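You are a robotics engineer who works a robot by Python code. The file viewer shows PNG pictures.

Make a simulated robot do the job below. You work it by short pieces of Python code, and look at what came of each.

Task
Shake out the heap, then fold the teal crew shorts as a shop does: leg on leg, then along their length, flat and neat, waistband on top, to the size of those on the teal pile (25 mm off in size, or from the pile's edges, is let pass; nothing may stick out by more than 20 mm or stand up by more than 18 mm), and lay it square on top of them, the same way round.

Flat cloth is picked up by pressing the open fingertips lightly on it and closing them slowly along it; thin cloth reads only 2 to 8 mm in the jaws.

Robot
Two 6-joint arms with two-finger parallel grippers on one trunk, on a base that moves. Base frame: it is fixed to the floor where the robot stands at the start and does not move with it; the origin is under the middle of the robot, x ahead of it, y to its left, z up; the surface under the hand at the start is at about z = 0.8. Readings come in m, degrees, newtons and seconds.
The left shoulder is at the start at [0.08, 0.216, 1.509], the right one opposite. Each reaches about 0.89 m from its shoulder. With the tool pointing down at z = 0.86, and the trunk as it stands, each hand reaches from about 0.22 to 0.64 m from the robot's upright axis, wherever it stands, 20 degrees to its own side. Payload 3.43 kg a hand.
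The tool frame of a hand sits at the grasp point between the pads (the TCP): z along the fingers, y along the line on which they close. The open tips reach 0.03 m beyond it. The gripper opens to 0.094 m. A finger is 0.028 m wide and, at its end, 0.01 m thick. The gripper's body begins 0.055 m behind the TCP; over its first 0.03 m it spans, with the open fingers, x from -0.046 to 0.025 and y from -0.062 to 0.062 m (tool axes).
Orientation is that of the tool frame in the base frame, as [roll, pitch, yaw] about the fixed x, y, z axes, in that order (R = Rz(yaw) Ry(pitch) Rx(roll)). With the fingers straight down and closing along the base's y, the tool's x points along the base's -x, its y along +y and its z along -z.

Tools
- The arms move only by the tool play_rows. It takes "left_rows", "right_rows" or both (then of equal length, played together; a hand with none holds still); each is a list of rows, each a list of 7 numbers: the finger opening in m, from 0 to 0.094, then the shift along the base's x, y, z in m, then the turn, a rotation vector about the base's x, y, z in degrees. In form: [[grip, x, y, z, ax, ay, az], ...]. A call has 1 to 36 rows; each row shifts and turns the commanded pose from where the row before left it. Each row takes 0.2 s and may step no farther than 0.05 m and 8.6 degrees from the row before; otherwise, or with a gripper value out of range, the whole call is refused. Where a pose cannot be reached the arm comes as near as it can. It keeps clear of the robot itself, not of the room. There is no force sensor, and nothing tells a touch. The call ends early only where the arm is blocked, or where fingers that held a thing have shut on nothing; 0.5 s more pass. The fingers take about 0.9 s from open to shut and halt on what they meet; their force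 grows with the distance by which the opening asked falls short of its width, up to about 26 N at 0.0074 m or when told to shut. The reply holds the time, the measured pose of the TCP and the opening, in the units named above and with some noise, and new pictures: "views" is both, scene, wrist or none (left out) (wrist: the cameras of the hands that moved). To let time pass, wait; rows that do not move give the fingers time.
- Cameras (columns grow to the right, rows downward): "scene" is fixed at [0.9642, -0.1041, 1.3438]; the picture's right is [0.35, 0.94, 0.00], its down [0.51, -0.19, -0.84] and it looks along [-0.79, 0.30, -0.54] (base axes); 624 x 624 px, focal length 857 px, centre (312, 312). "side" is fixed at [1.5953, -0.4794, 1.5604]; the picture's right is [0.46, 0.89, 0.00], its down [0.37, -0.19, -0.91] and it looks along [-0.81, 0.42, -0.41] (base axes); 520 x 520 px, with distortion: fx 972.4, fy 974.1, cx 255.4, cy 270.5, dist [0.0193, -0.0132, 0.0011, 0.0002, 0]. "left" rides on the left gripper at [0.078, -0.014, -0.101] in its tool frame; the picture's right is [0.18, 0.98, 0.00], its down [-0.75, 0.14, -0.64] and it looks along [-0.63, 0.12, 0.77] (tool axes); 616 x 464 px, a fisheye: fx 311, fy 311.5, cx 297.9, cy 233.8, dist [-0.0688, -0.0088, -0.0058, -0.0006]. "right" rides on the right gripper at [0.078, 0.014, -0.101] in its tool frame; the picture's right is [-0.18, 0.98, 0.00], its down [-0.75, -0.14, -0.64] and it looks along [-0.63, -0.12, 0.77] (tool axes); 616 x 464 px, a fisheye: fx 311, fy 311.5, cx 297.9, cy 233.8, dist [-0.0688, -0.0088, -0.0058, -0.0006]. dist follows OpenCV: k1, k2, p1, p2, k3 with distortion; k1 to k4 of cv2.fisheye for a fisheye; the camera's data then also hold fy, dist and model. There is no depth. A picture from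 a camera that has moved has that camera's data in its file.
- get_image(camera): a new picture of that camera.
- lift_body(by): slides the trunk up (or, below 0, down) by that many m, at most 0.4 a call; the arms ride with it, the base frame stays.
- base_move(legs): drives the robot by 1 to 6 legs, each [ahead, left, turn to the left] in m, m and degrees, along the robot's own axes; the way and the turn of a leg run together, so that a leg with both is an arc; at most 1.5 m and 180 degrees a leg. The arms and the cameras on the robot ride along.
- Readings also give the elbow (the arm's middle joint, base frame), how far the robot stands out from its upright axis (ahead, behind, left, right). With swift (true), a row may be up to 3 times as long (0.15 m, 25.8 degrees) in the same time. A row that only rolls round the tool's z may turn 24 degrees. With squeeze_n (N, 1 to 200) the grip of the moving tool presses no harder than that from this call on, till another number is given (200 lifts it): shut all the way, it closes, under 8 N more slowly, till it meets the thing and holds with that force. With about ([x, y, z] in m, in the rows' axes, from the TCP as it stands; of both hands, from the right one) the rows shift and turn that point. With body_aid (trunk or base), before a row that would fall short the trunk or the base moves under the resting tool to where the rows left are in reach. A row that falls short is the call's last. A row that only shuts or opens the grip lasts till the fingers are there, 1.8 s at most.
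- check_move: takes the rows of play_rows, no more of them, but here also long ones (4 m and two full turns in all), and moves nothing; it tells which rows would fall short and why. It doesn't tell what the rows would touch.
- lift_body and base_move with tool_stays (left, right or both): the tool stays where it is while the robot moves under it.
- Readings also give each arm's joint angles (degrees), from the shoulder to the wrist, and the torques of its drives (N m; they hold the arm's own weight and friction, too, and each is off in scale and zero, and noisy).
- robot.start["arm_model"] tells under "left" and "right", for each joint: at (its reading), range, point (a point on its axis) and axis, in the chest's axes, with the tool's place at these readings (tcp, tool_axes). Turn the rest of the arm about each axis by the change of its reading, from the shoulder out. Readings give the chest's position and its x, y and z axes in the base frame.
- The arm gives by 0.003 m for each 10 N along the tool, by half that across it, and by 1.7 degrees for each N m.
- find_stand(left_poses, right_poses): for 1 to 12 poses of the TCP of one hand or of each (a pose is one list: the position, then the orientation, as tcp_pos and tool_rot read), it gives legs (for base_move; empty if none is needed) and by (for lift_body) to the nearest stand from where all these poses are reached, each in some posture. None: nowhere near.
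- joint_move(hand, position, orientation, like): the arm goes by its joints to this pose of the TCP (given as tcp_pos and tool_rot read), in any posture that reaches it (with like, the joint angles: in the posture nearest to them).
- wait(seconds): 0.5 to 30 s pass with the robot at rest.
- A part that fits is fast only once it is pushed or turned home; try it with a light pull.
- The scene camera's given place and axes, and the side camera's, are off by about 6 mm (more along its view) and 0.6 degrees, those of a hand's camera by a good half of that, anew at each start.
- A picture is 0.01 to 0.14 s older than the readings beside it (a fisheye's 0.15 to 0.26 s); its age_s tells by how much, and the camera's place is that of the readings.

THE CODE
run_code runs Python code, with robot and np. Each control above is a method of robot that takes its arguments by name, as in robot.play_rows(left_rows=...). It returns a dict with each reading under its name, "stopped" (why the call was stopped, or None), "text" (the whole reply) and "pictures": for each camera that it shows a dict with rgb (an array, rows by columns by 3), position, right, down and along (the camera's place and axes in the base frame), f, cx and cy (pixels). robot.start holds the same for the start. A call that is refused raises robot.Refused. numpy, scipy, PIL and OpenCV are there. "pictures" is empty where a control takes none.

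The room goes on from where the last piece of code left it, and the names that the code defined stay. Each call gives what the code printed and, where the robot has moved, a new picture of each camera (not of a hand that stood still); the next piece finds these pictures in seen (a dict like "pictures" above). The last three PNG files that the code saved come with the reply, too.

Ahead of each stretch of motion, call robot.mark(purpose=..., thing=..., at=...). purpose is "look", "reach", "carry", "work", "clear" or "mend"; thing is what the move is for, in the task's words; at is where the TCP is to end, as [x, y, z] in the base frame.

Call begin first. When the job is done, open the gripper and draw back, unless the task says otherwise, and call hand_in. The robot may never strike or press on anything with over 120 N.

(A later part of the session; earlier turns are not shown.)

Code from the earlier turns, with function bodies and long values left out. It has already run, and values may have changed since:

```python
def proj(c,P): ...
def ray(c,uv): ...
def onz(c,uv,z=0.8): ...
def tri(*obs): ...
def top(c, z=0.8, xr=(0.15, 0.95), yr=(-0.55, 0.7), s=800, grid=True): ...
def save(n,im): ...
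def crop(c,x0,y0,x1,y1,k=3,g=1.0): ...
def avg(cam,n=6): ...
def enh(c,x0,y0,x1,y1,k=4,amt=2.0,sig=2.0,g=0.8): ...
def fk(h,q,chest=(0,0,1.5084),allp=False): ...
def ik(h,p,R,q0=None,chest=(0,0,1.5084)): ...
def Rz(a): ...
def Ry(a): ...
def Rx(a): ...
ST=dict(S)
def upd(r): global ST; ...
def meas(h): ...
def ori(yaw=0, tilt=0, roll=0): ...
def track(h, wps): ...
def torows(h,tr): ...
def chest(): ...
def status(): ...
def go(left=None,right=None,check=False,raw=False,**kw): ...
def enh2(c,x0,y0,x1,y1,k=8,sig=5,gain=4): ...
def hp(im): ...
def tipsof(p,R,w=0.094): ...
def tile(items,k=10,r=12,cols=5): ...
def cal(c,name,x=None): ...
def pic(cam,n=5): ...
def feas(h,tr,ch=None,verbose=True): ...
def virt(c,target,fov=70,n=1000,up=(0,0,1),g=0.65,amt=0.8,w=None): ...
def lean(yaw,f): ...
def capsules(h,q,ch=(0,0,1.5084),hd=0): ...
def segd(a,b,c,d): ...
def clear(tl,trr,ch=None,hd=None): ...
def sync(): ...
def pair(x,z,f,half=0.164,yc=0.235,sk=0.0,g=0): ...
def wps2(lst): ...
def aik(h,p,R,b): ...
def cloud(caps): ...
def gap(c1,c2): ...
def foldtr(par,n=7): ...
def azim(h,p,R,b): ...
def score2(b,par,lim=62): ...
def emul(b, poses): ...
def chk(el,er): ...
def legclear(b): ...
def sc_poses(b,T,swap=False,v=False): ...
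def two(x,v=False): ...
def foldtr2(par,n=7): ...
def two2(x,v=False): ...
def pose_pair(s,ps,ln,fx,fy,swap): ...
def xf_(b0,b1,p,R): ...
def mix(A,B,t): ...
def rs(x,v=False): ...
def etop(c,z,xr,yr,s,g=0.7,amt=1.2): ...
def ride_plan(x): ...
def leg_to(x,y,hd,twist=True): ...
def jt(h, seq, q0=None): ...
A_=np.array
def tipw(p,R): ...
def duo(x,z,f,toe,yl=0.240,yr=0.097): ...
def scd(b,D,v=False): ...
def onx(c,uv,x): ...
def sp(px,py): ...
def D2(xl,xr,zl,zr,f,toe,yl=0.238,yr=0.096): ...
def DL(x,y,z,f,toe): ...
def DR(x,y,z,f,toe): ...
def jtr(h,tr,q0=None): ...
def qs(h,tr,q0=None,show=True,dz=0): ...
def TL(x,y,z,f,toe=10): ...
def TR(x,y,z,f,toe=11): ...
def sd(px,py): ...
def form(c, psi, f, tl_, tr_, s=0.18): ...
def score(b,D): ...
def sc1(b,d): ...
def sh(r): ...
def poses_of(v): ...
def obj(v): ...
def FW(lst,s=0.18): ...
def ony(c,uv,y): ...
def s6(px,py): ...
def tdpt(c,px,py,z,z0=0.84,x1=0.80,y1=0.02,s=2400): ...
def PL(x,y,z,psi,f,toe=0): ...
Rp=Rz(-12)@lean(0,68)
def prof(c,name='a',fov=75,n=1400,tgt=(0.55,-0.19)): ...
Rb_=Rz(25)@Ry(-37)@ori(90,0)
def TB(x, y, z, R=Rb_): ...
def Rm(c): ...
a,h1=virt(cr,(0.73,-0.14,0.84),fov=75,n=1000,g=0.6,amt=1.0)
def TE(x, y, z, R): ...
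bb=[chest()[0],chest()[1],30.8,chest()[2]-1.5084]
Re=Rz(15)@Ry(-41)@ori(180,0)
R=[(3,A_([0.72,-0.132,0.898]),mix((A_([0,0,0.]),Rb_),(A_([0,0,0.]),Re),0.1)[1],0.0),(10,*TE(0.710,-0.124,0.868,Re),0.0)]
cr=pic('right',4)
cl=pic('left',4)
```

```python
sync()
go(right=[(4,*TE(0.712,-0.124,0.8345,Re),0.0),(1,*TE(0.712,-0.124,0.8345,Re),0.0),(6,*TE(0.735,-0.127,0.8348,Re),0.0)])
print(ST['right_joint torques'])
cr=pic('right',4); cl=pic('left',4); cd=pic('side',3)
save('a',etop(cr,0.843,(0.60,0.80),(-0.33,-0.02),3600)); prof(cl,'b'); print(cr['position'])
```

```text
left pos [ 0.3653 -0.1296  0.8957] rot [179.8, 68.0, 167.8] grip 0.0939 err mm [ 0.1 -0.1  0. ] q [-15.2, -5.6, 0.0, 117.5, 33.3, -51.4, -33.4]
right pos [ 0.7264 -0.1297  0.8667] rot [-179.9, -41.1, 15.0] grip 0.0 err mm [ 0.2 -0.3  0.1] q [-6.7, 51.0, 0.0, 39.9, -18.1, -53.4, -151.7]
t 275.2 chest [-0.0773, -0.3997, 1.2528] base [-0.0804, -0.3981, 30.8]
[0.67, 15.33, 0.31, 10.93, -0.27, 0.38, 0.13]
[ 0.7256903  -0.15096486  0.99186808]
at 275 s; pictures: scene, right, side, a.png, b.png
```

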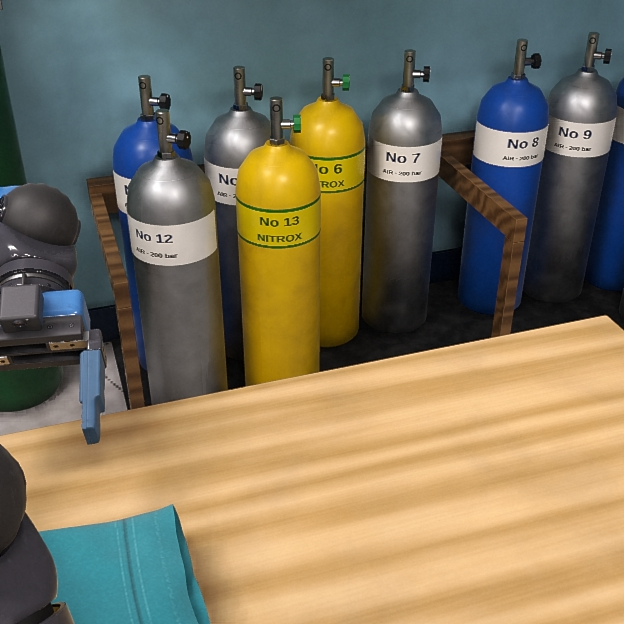

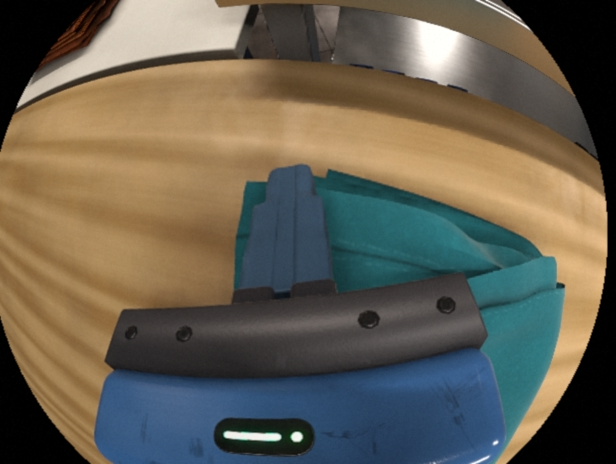

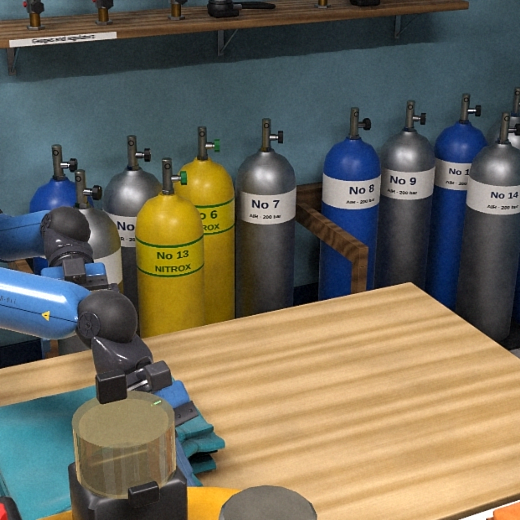

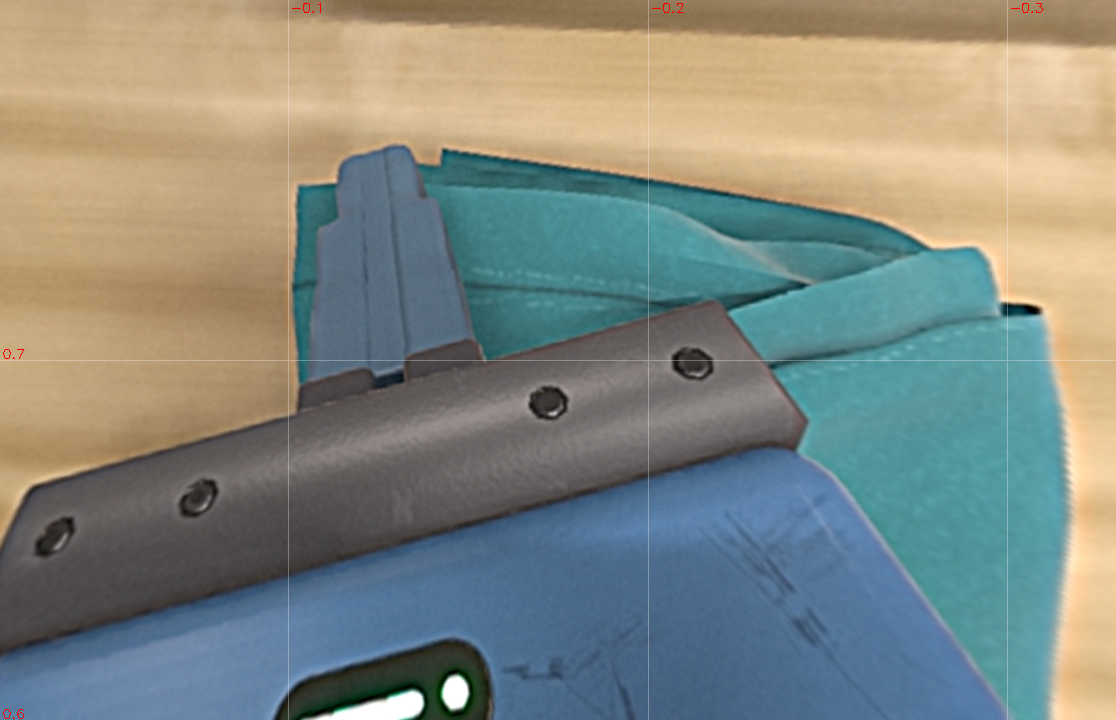

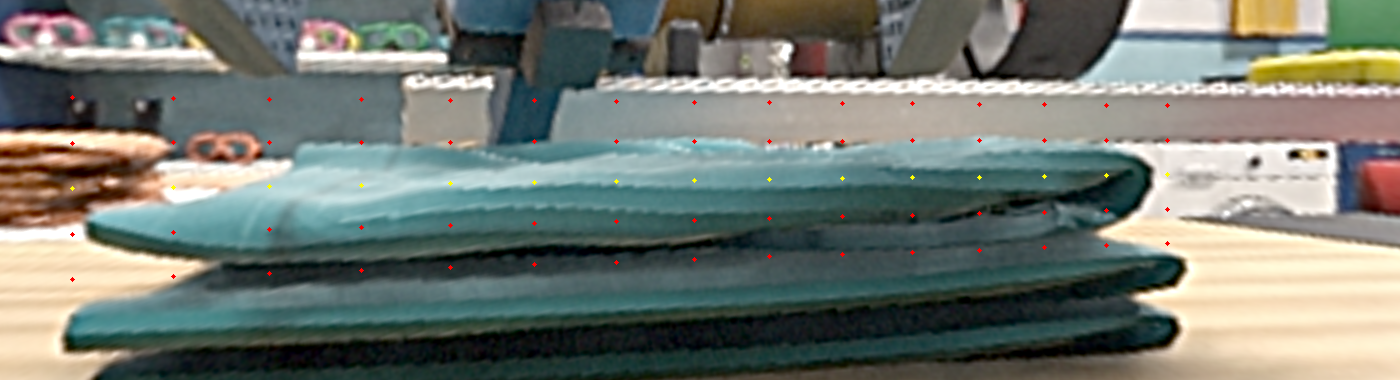

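```python
Re2=Rz(16)@Ry(-43)@ori(180,0)
R=[(2,*TE(0.735,-0.127,0.8312,Re),0.0),(4,*TE(0.747,-0.129,0.8312,Re2),0.0)]
print(go(right=R,check=True))
go(right=R[:1]); print(ST['right_joint torques'])
go(right=R[1:]); print(ST['right_joint torques'])
cr=pic('right',4); cl=pic('left',4); cd=pic('side',3)
save('a',etop(cr,0.84,(0.60,0.80),(-0.33,-0.02),3600)); prof(cl,'b'); print(cr['position'])
```

```text
right rows 6 max step 0.004 turn 0.6
every row is in reach
None
left pos [ 0.3646 -0.1299  0.8961] rot [179.7, 68.1, 167.7] grip 0.0939 err mm [-0.6 -0.4  0.4] q [-15.2, -5.6, 0.0, 117.5, 33.3, -51.4, -33.4]
right pos [ 0.7264 -0.1294  0.8662] rot [180.0, -40.9, 15.1] grip 0.0 err mm [ 0.2 -0.   3.2] q [-6.7, 51.6, 0.0, 38.6, -18.2, -52.9, -151.5]
t 276.1 chest [-0.0782, -0.4002, 1.2529] base [-0.0805, -0.3981, 30.8]
[0.7, 13.73, 0.14, 8.45, 0.16, -0.06, 0.0]
left pos [ 0.3643 -0.1296  0.8962] rot [179.7, 68.1, 167.8] grip 0.0939 err mm [-0.9 -0.1  0.5] q [-15.2, -5.6, 0.0, 117.5, 33.3, -51.4, -33.4]
right pos [ 0.7359 -0.1302  0.8655] rot [-179.6, -42.9, 16.0] grip 0.0 err mm [-1.3  1.6  2.8] q [-5.9, 52.2, 0.0, 36.4, -18.1, -49.0, -152.4]
t 277.1 chest [-0.0785, -0.3999, 1.2528] base [-0.0805, -0.398, 30.8]
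[1.73, 14.32, 0.1, 8.54, -0.22, 0.12, -0.02]
[ 0.7319966  -0.15288319  0.99042548]
at 277 s; pictures: scene, right, side, a.png, b.png
```

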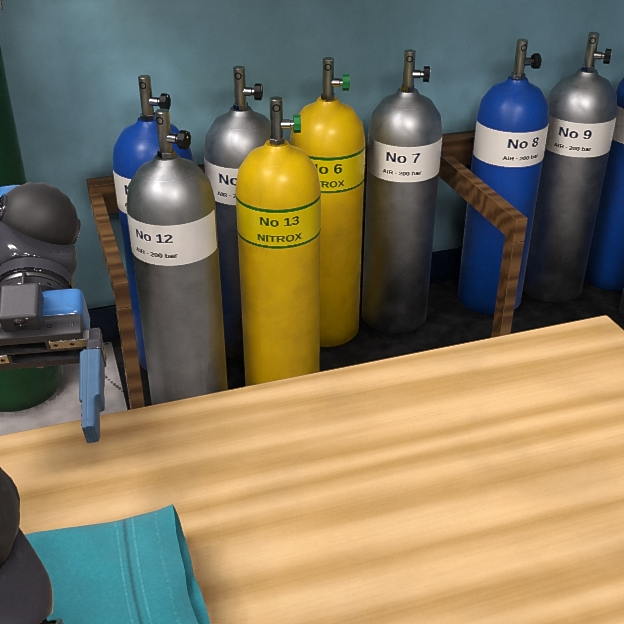

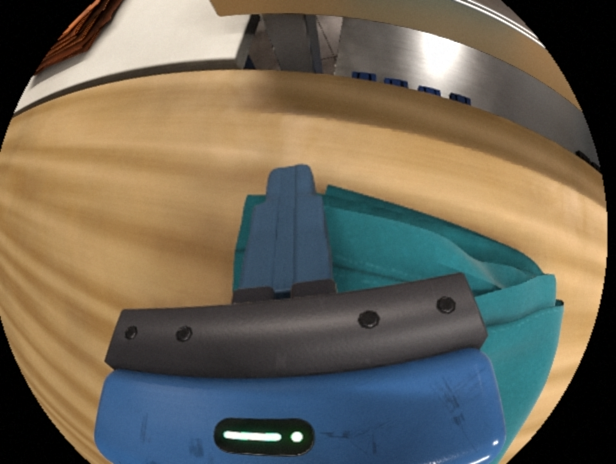

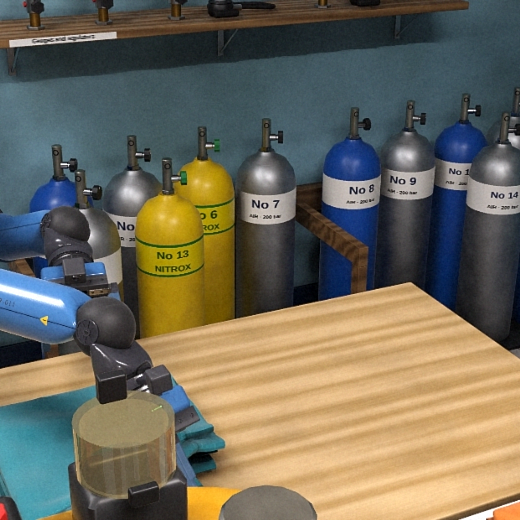

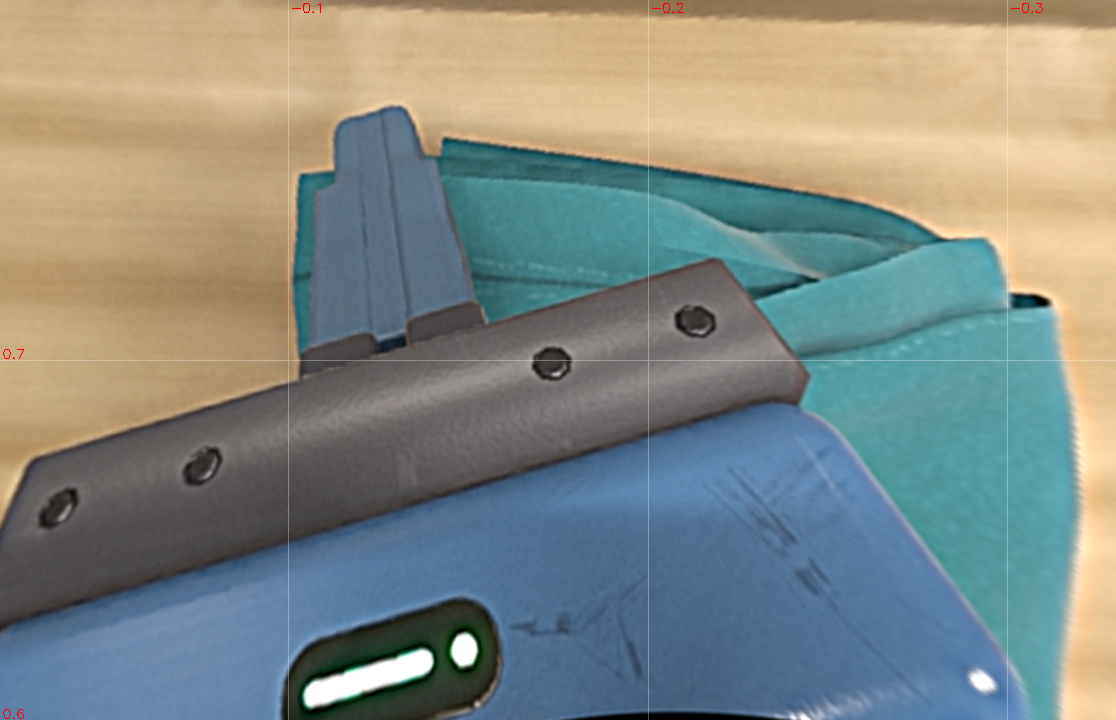

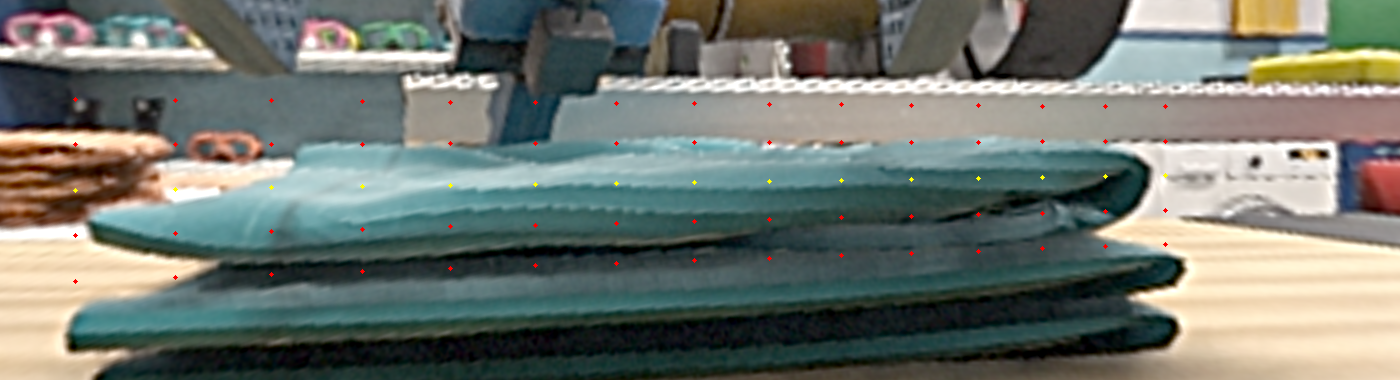

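```python
Re3=Rz(-5)@Ry(-33)@ori(180,0)
R=[(3,*TE(0.745,-0.132,0.868,Re2),0.0),(5,*TE(0.730,-0.218,0.872,Re3),0.03)]
R2=[(4,*TE(0.730,-0.218,0.836,Re3),0.03),(1,*TE(0.730,-0.218,0.836,Re3),0.03)]
print(go(right=R+R2,check=True))
robot.mark(purpose='work',thing='press the curled seam of the teal crew shorts flat',at=[0.725,-0.218,0.869])
go(right=R)
cr=pic('right',4); cl=pic('left',5); cs=pic('scene',4)
save('a',etop(cr,0.845,(0.60,0.80),(-0.33,-0.02),3600)); g1=prof(cl,'b'); print(cr['position'])
save('c',etop(cs,0.845,(0.38,0.66),(-0.22,0.06),3000))
```

```text
right rows 13 max step 0.024 turn 4.6
every row is in reach
None
left pos [ 0.3653 -0.1298  0.8958] rot [179.7, 68.0, 167.8] grip 0.0939 err mm [ 0.1 -0.3  0.1] q [-15.2, -5.6, 0.0, 117.5, 33.3, -51.4, -33.4]
right pos [ 0.7256 -0.2176  0.9054] rot [-179.6, -32.8, -5.4] grip 0.0296 err mm [ 0.2 -0.   0.6] q [-2.4, 48.5, 0.0, 55.0, -20.0, -77.3, -141.6]
t 279.2 chest [-0.0772, -0.4001, 1.2529] base [-0.0805, -0.3981, 30.8]
[ 0.7364172  -0.23952492  1.02984989]
at 279 s; pictures: scene, right, side, a.png, b.png, c.png
```

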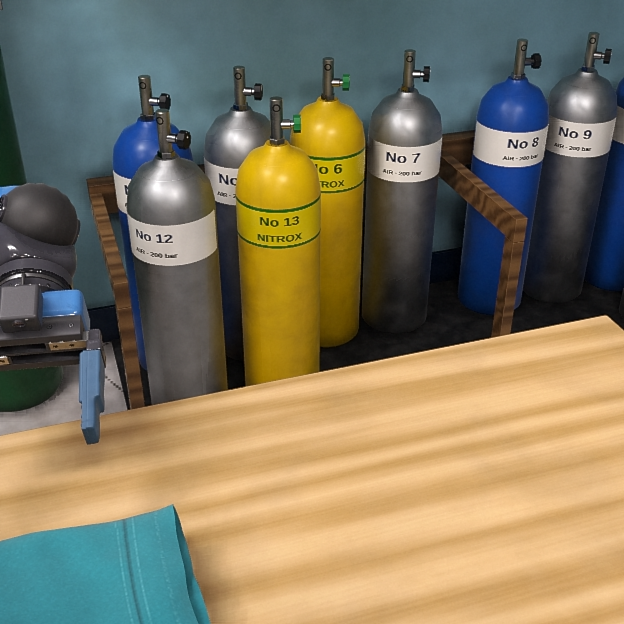

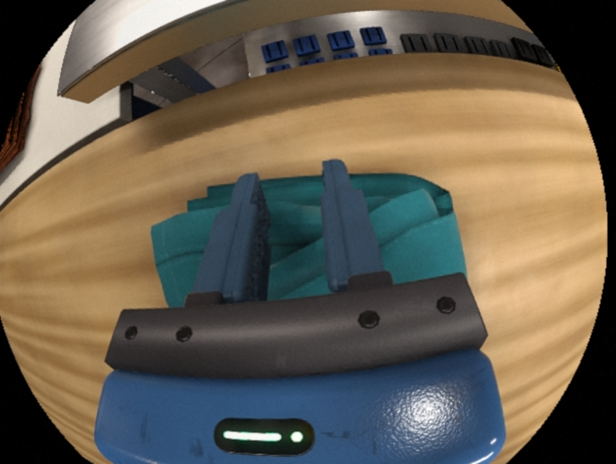

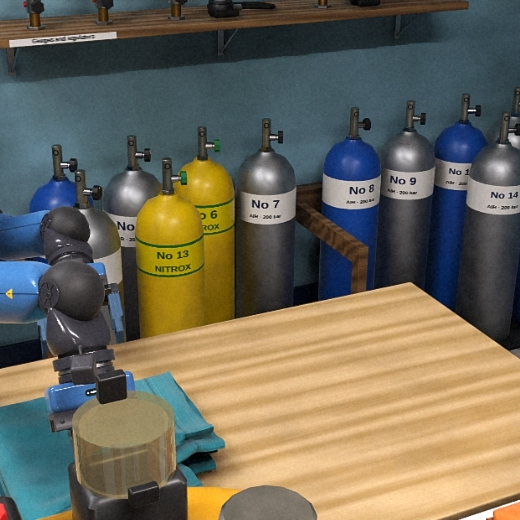

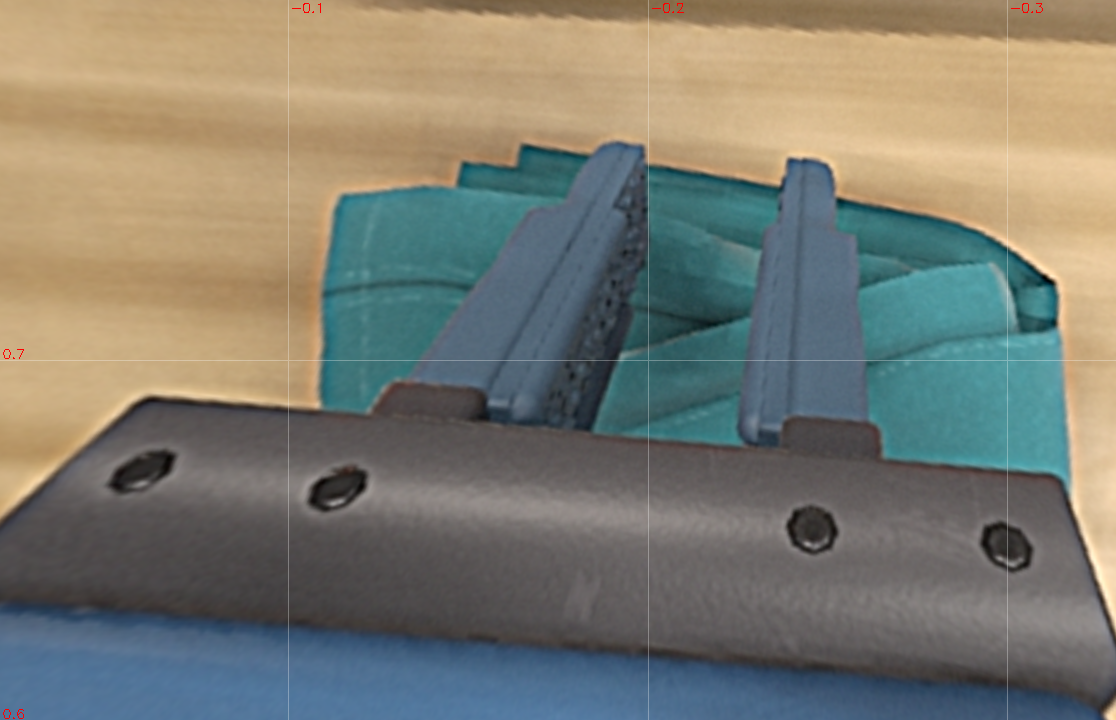

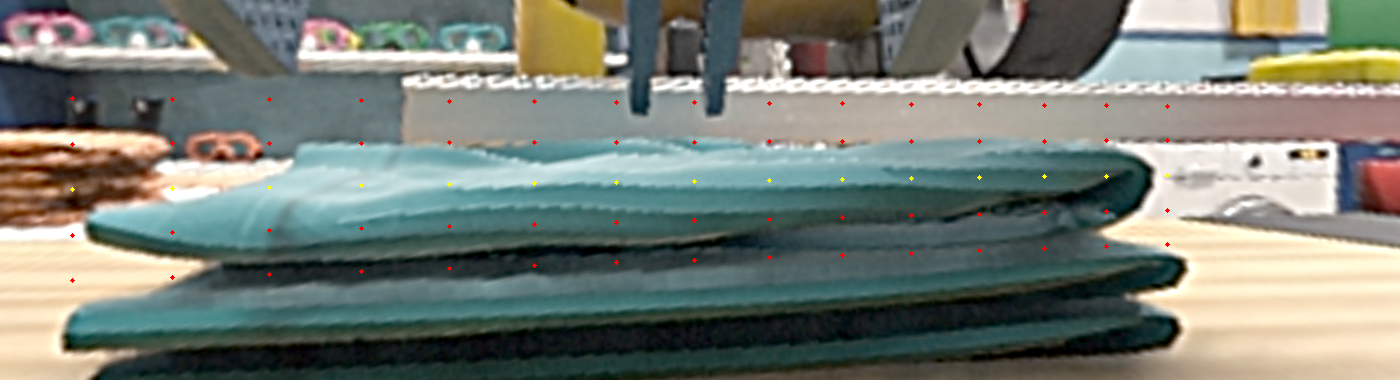

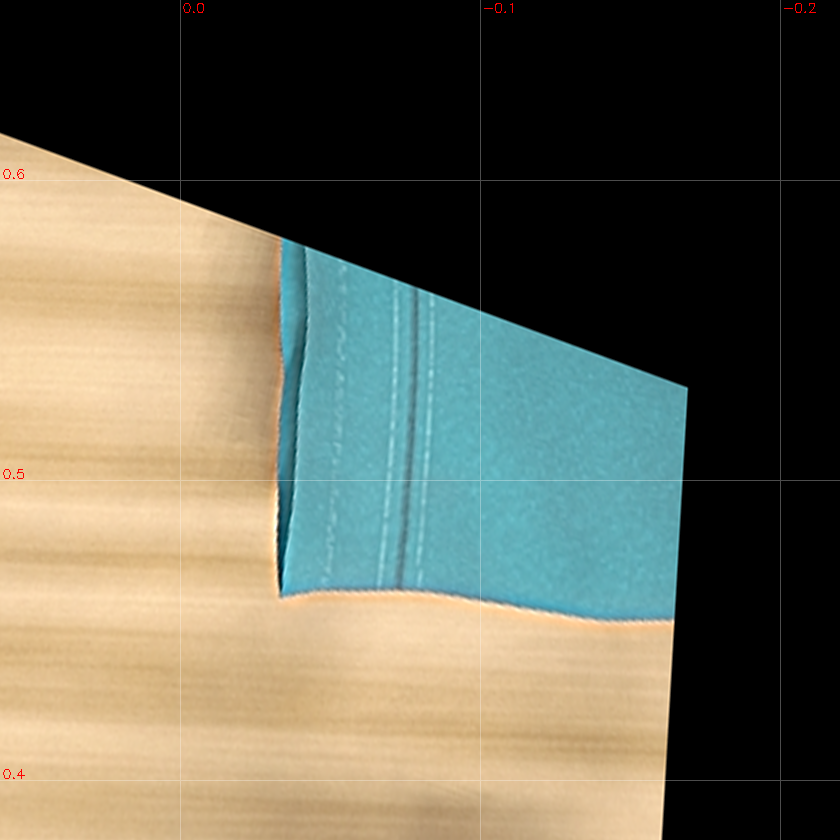

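```python
go(right=[(4,*TE(0.731,-0.217,0.835,Re3),0.03),(2,*TE(0.731,-0.217,0.835,Re3),0.03)])
go(right=[(3,*TE(0.728,-0.218,0.875,Re3),0.03)])
cr=pic('right',4); cl=pic('left',5); cd=pic('side',4)
save('a',etop(cr,0.845,(0.60,0.80),(-0.33,-0.02),3600)); g1=prof(cl,'b'); print(cr['position'])
save('c',etop(cd,0.855,(0.38,0.78),(-0.36,0.04),2400))
```

```text
left pos [ 0.365  -0.1296  0.8958] rot [179.8, 68.0, 167.8] grip 0.0939 err mm [-0.2 -0.1  0.1] q [-15.2, -5.6, 0.0, 117.5, 33.3, -51.4, -33.4]
right pos [ 0.7262 -0.2165  0.8683] rot [-179.8, -32.8, -5.3] grip 0.0296 err mm [-0.2  0.1  0.5] q [-2.5, 48.2, 0.0, 48.7, -20.7, -71.2, -139.3]
t 280.4 chest [-0.0777, -0.3998, 1.2529] base [-0.0805, -0.3981, 30.8]
left pos [ 0.3652 -0.1295  0.8957] rot [179.8, 68.0, 167.8] grip 0.0939 err mm [0. 0. 0.] q [-15.2, -5.6, 0.0, 117.5, 33.3, -51.4, -33.4]
right pos [ 0.7232 -0.2174  0.9073] rot [-179.8, -32.7, -5.3] grip 0.0296 err mm [-0.2  0.2 -0.5] q [-2.5, 48.1, 0.0, 56.0, -20.0, -78.0, -141.8]
t 281.5 chest [-0.0773, -0.3997, 1.2528] base [-0.0805, -0.3981, 30.8]
[ 0.73411708 -0.23902869  1.03185635]
at 281 s; pictures: scene, side, a.png, b.png, c.png
```

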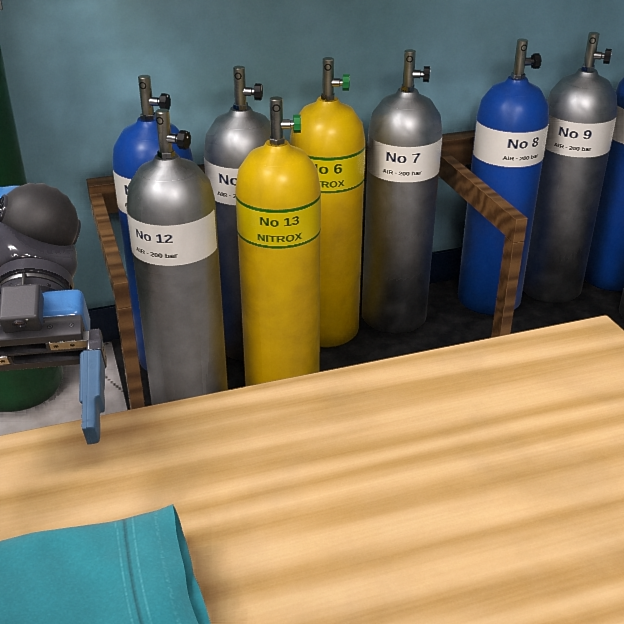

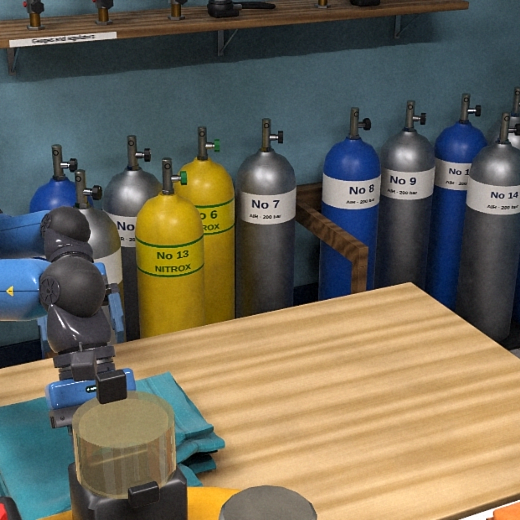

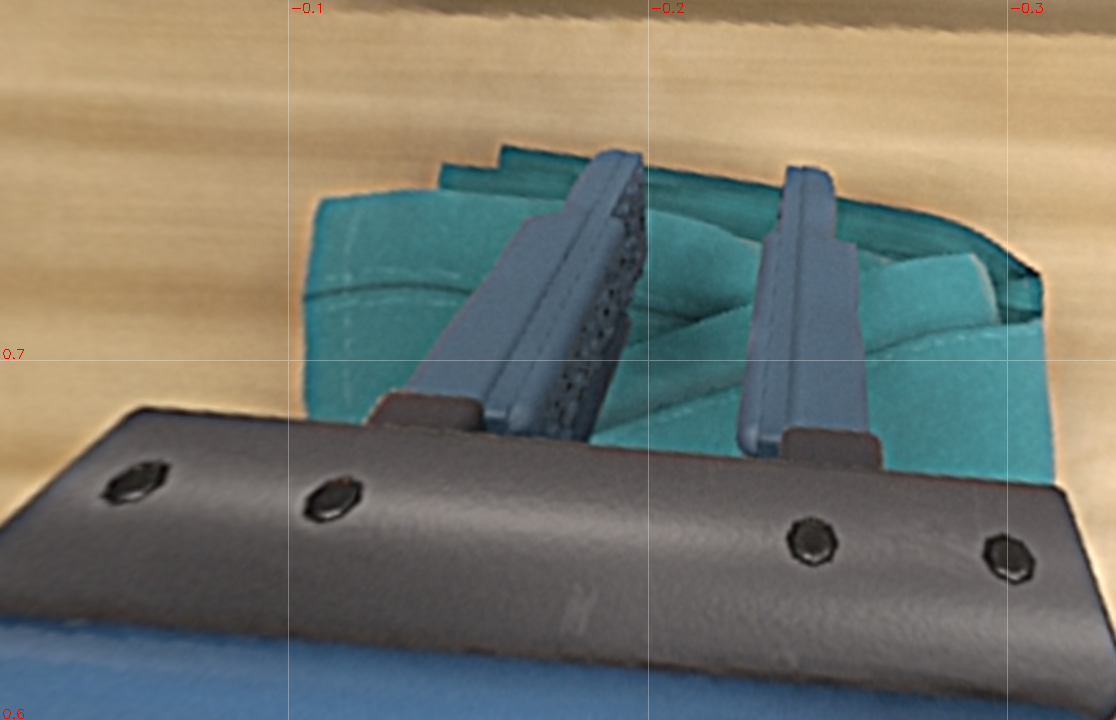

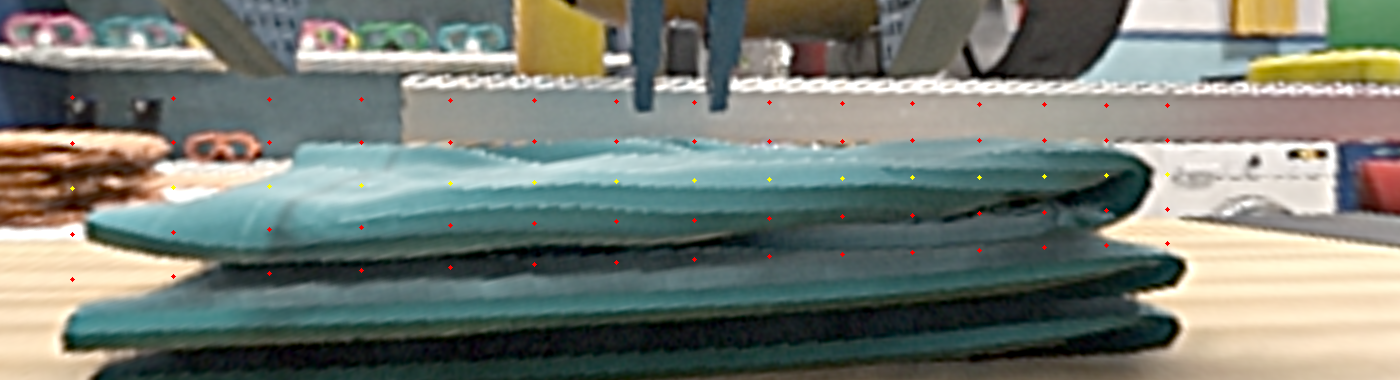

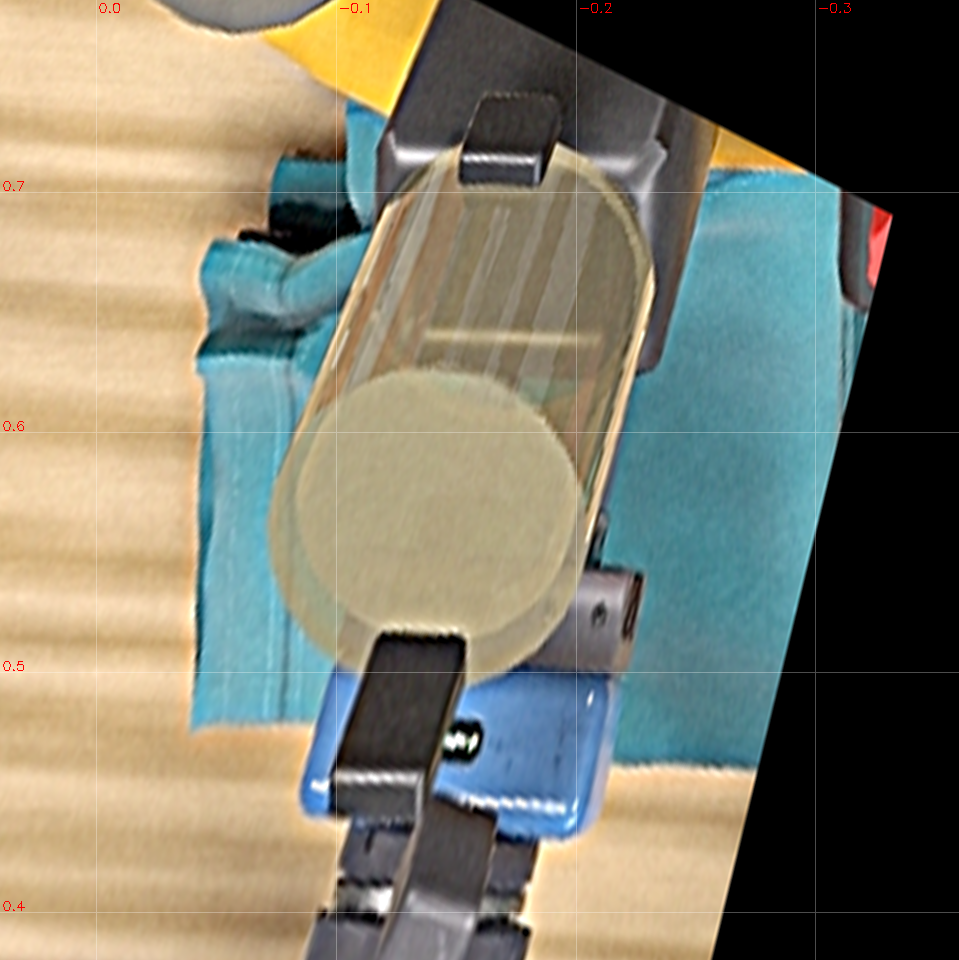

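```python
sync()
Rl0=Rz(0)@lean(0,3)
L=[(4,A_([0.405,-0.15,0.925]),mix((A_([0,0,0.]),Rp),(A_([0,0,0.]),Rl0),0.42)[1],0.094),(6,A_([0.472,-0.195,0.912]),Rl0,0.094)]
R=[(4,A_([0.68,-0.28,0.95]),Rz(-12)@Ry(-36)@ori(180,0),0.06),(6,A_([0.55,-0.45,0.98]),Rz(-25)@Ry(-40)@ori(180,0),0.094)]
tl=track('left',L); tr=track('right',R)
print(feas('left',tl),feas('right',tr),clear(tl,tr))
t=chk(tl,tr); print(t)
if 'every row' in t:
    robot.mark(purpose='reach',thing='near fold of the teal crew shorts, to press it flat',at=[0.472,-0.195,0.871])
    go(left=L,right=R)
    cl=pic('left',5); cd=pic('side',4); cs=pic('scene',4)
    save('a',etop(cl,0.843,(0.42,0.56),(-0.33,-0.01),3600)); print(cl['position'])
    save('b',etop(cd,0.855,(0.38,0.78),(-0.36,0.04),2400))
```

```text
left worst 0.0 min [ -33.   -1.    0.   71.   -0. -112.  -24.] max [-18.  44.   0. 119.  24. -61.   2.] maxstep [ 2.  5.  0. 11.  6. 10.  7.]
right worst 0.0 min [  -2.   16.    0.   62.  -31. -109. -149.] max [   6.   46.    0.  125.  -21.  -82. -142.] maxstep [2. 4. 0. 7. 1. 4. 2.]
4.0330370174691026e-13 7.918351110399746e-12 [0.15 0.13 0.11 0.1  0.09 0.08 0.08 0.08 0.08 0.09]
every row is in reach
left pos [ 0.4722 -0.1954  0.9119] rot [-180.0, 3.1, 179.9] grip 0.0939 err mm [ 0.2 -0.4 -0.1] q [-33.0, 43.7, 0.0, 71.3, -0.2, -111.9, 2.0]
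right pos [ 0.5498 -0.4508  0.9812] rot [179.8, -40.1, -24.6] grip 0.0935 err mm [-0.2 -0.8  1.2] q [6.4, 15.6, 0.0, 125.7, -31.2, -109.5, -150.0]
t 284.5 chest [-0.0772, -0.3998, 1.2528] base [-0.0805, -0.3981, 30.8]
[ 0.39068202 -0.21023185  1.00912318]
at 285 s; pictures: scene, right, left, side, a.png, b.png
```

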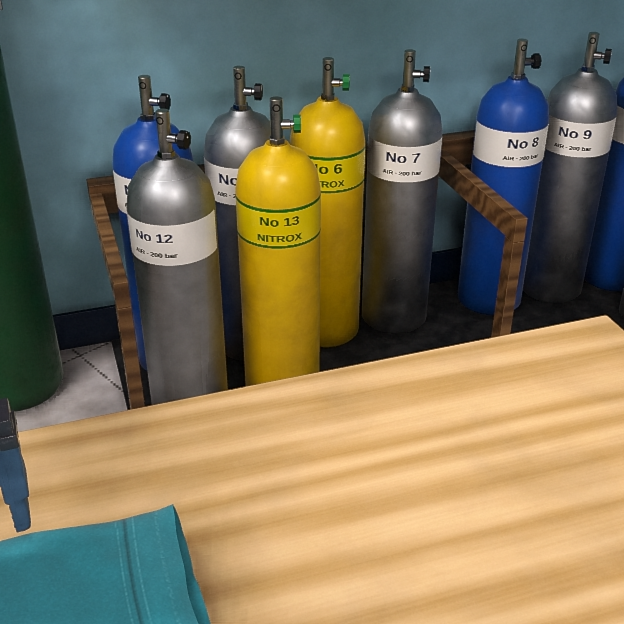

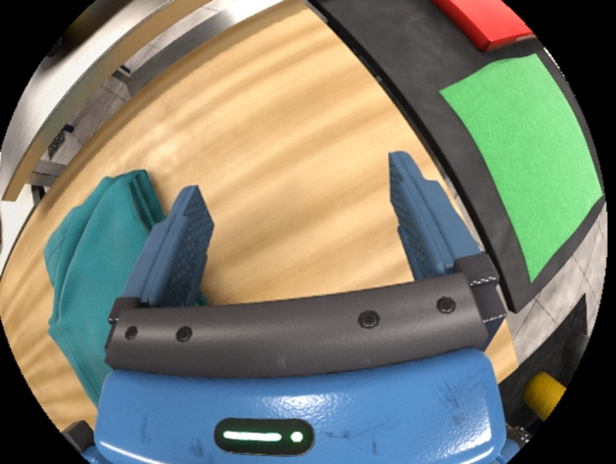

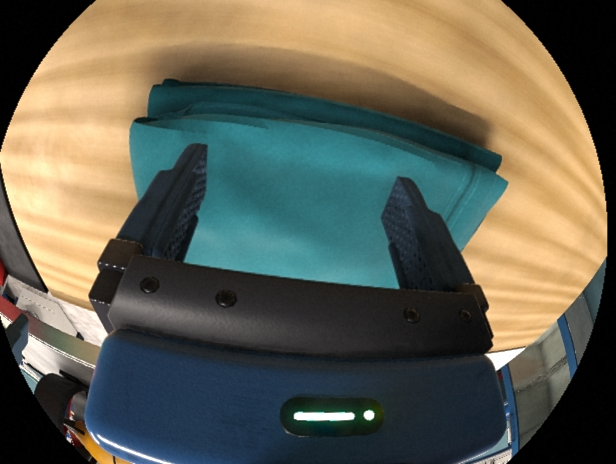

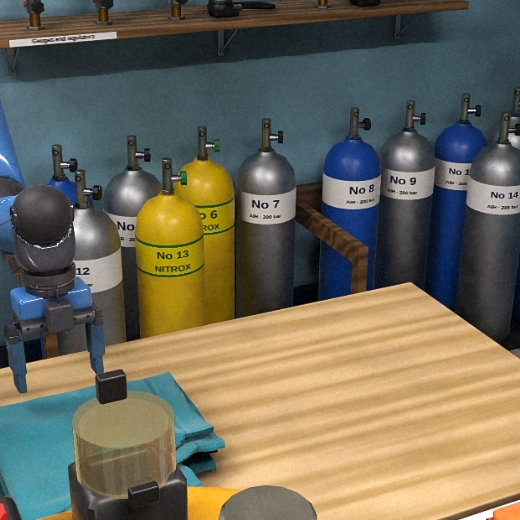

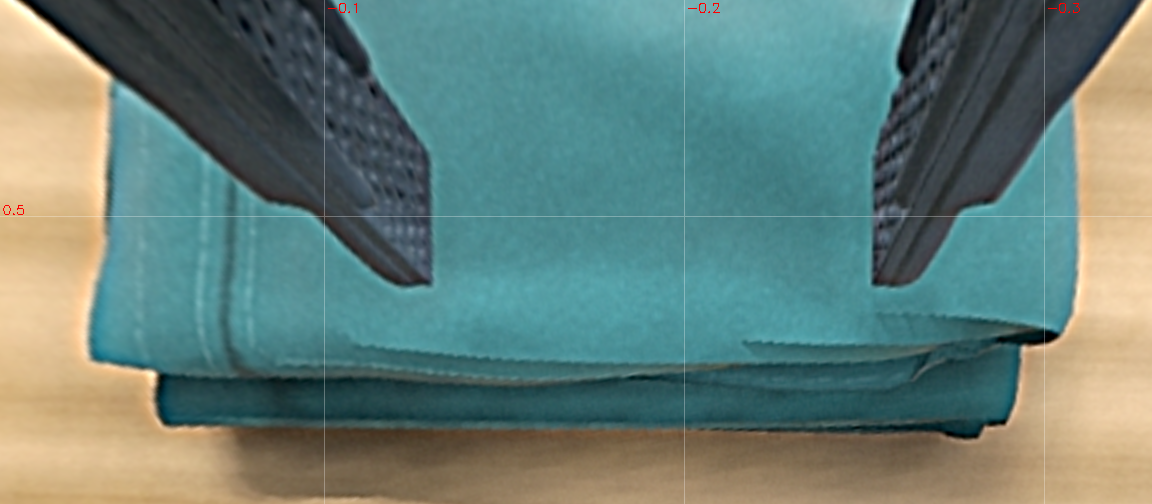

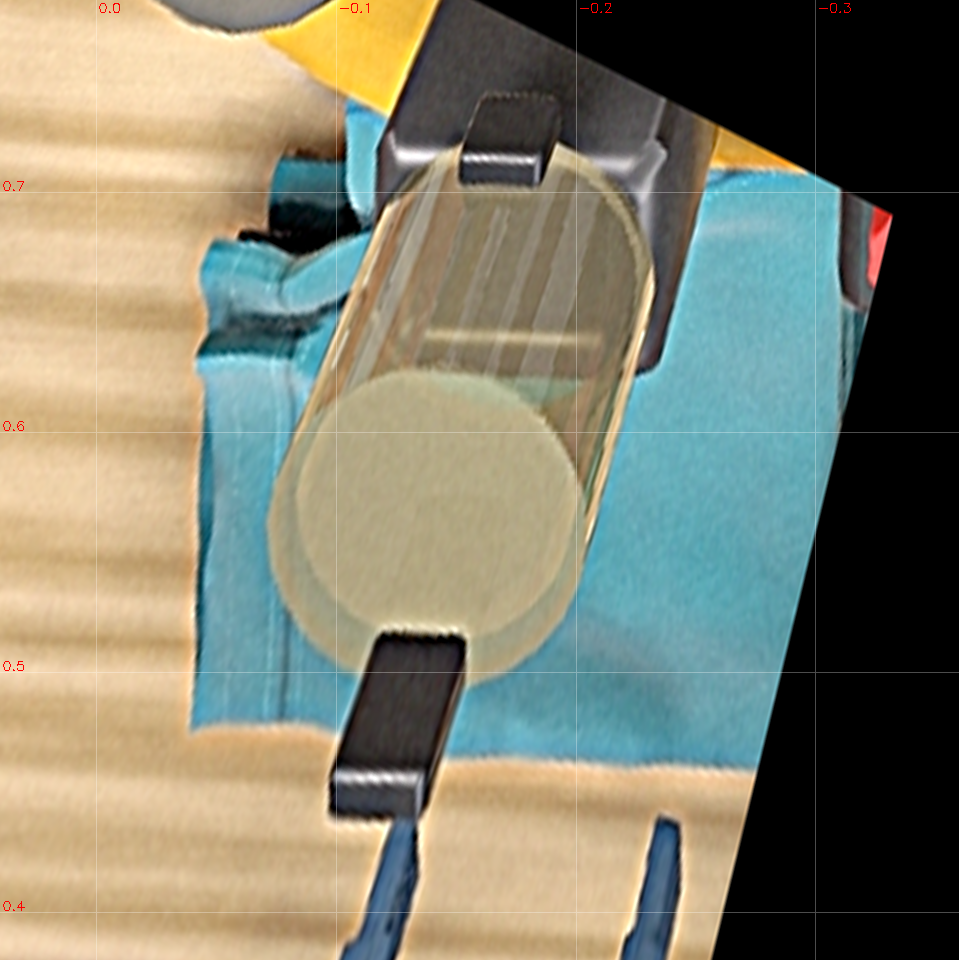

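```python
robot.mark(purpose='work',thing='press the near fold of the teal crew shorts flat',at=[0.471,-0.197,0.871])
go(left=[(4,A_([0.471,-0.198,0.8705]),Rl0,0.094),(2,A_([0.471,-0.198,0.8705]),Rl0,0.094)])
robot.mark(purpose='clear',thing='folded teal crew shorts on the teal pile',at=[0.468,-0.195,0.912])
go(left=[(3,A_([0.469,-0.196,0.912]),lean(0,5),0.094)])
cl=pic('left',5); cd=pic('side',4); cs=pic('scene',4)
save('a',etop(cl,0.843,(0.42,0.56),(-0.33,-0.01),3600)); print(cl['position'])
save('b',etop(cd,0.855,(0.38,0.78),(-0.36,0.04),2400))
```

```text
left pos [ 0.4712 -0.1987  0.8725] rot [179.9, 3.3, 180.0] grip 0.0939 err mm [ 0.2 -0.7  2. ] q [-33.3, 41.4, 0.0, 68.1, -0.2, -106.3, 2.4]
right pos [ 0.5498 -0.4509  0.981 ] rot [179.8, -40.1, -24.6] grip 0.0935 err mm [-0.2 -0.9  1. ] q [6.4, 15.5, 0.0, 125.6, -31.2, -109.4, -149.9]
t 285.8 chest [-0.0776, -0.4, 1.2529] base [-0.0804, -0.3981, 30.8]
left pos [ 0.4688 -0.1965  0.9116] rot [-180.0, 4.9, -180.0] grip 0.0939 err mm [-0.2 -0.5 -0.4] q [-33.1, 41.9, 0.0, 74.5, -0.2, -111.5, 2.2]
right pos [ 0.5501 -0.4508  0.9809] rot [179.8, -40.1, -24.6] grip 0.0935 err mm [ 0.1 -0.8  0.9] q [6.4, 15.6, 0.0, 125.6, -31.2, -109.4, -150.0]
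t 286.9 chest [-0.0772, -0.3998, 1.2528] base [-0.0805, -0.3981, 30.8]
[ 0.38449704 -0.21143113  1.00614822]
at 287 s; pictures: scene, left, side, a.png, b.png
```

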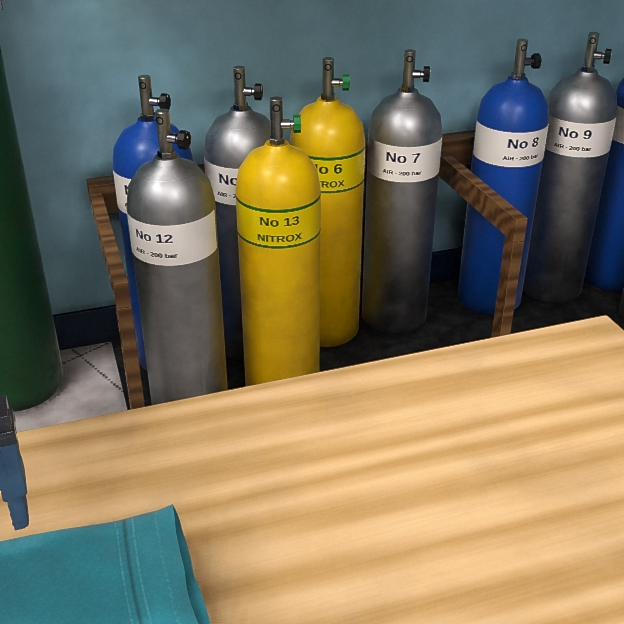

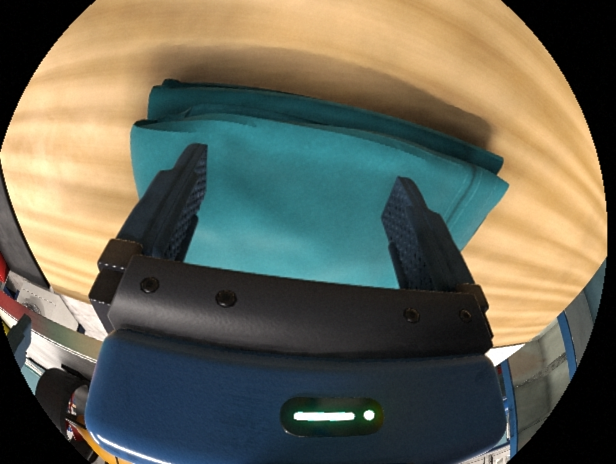

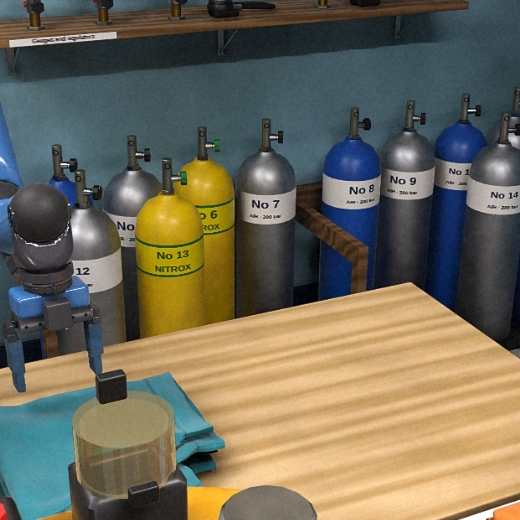

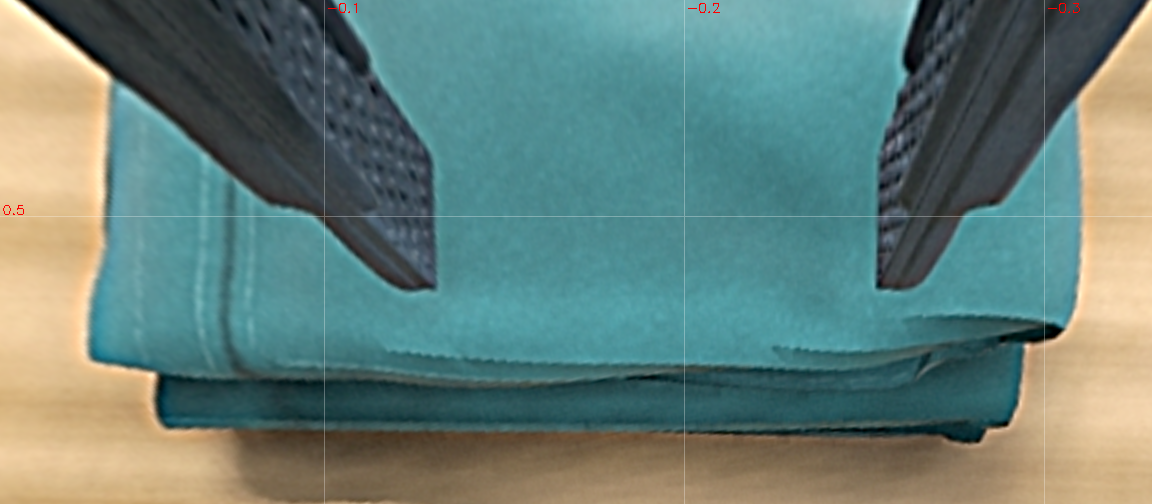

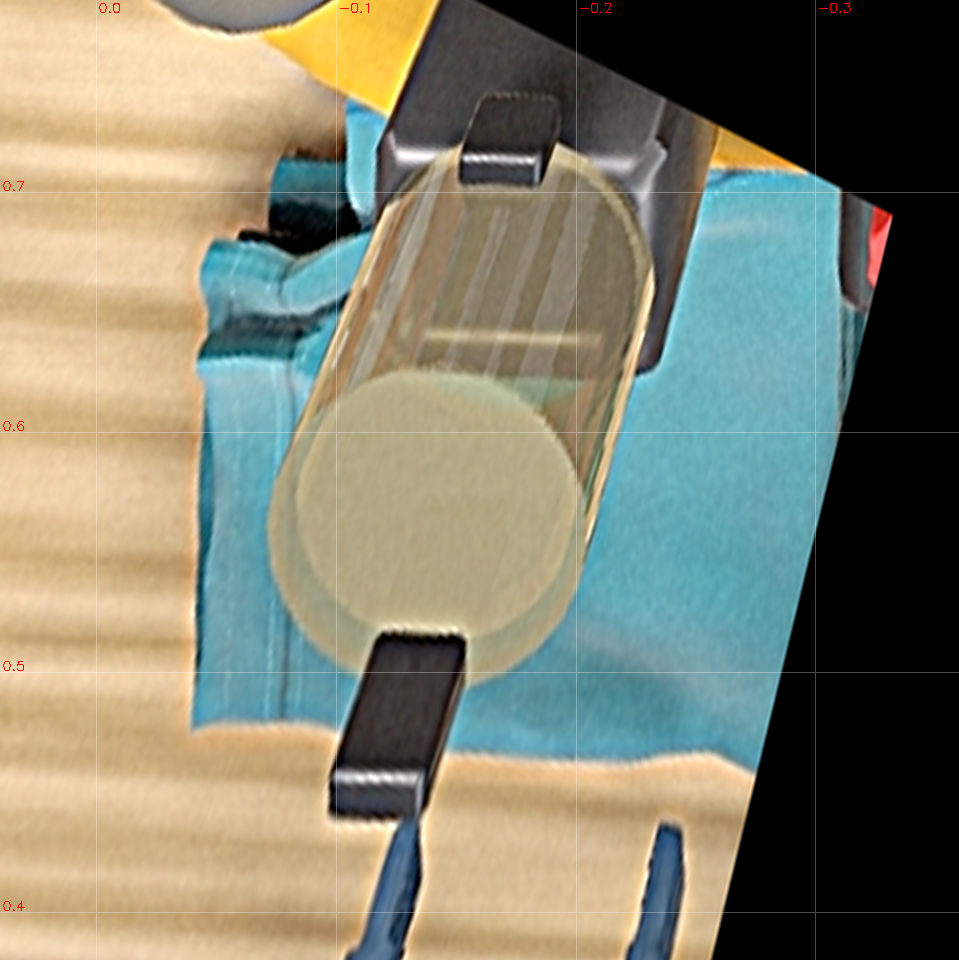

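```python
robot.mark(purpose='clear',thing='folded teal crew shorts on the teal pile',at=[0.31,-0.125,0.897])
L=[(5,A_([0.395,-0.16,0.925]),mix((A_([0,0,0.]),lean(0,5)),(A_([0,0,0.]),Rp),0.55)[1],0.094),(5,A_([0.31,-0.125,0.897]),Rp,0.094)]
tl=track('left',L); print(feas('left',tl)); print(go(left=L,check=True))
go(left=L)
cl=pic('left',8); cd=pic('side',4); cr=pic('right',5)
g1=prof(cl,'a',fov=62); print(cl['position'])
a,h2=virt(cr,(0.60,-0.19,0.84),fov=70,n=1000,g=0.6,amt=1.0); save('b',a)
```

```text
left worst 0.0 min [ -32.  -14.    0.   86.    1. -110.  -38.] max [-11.  36.   0. 126.  38. -53.   0.] maxstep [ 4.  6.  0. 10. 10.  8. 11.]
9.222917090231912e-12
left rows 10 max step 0.021 turn 7.0
every row is in reach
None
left pos [ 0.3101 -0.125   0.8973] rot [180.0, 67.8, 167.8] grip 0.0939 err mm [0.1 0.  0.3] q [-10.7, -13.7, 0.0, 125.3, 37.7, -53.9, -37.9]
right pos [ 0.5503 -0.4508  0.9808] rot [179.8, -40.1, -24.6] grip 0.0935 err mm [ 0.3 -0.8  0.8] q [6.4, 15.5, 0.0, 125.6, -31.2, -109.4, -150.0]
t 289.4 chest [-0.077, -0.3998, 1.2528] base [-0.0804, -0.3981, 30.8]
[ 0.18847688 -0.11378616  0.86500449]
at 289 s; pictures: scene, left, side, a.png, b.png
```

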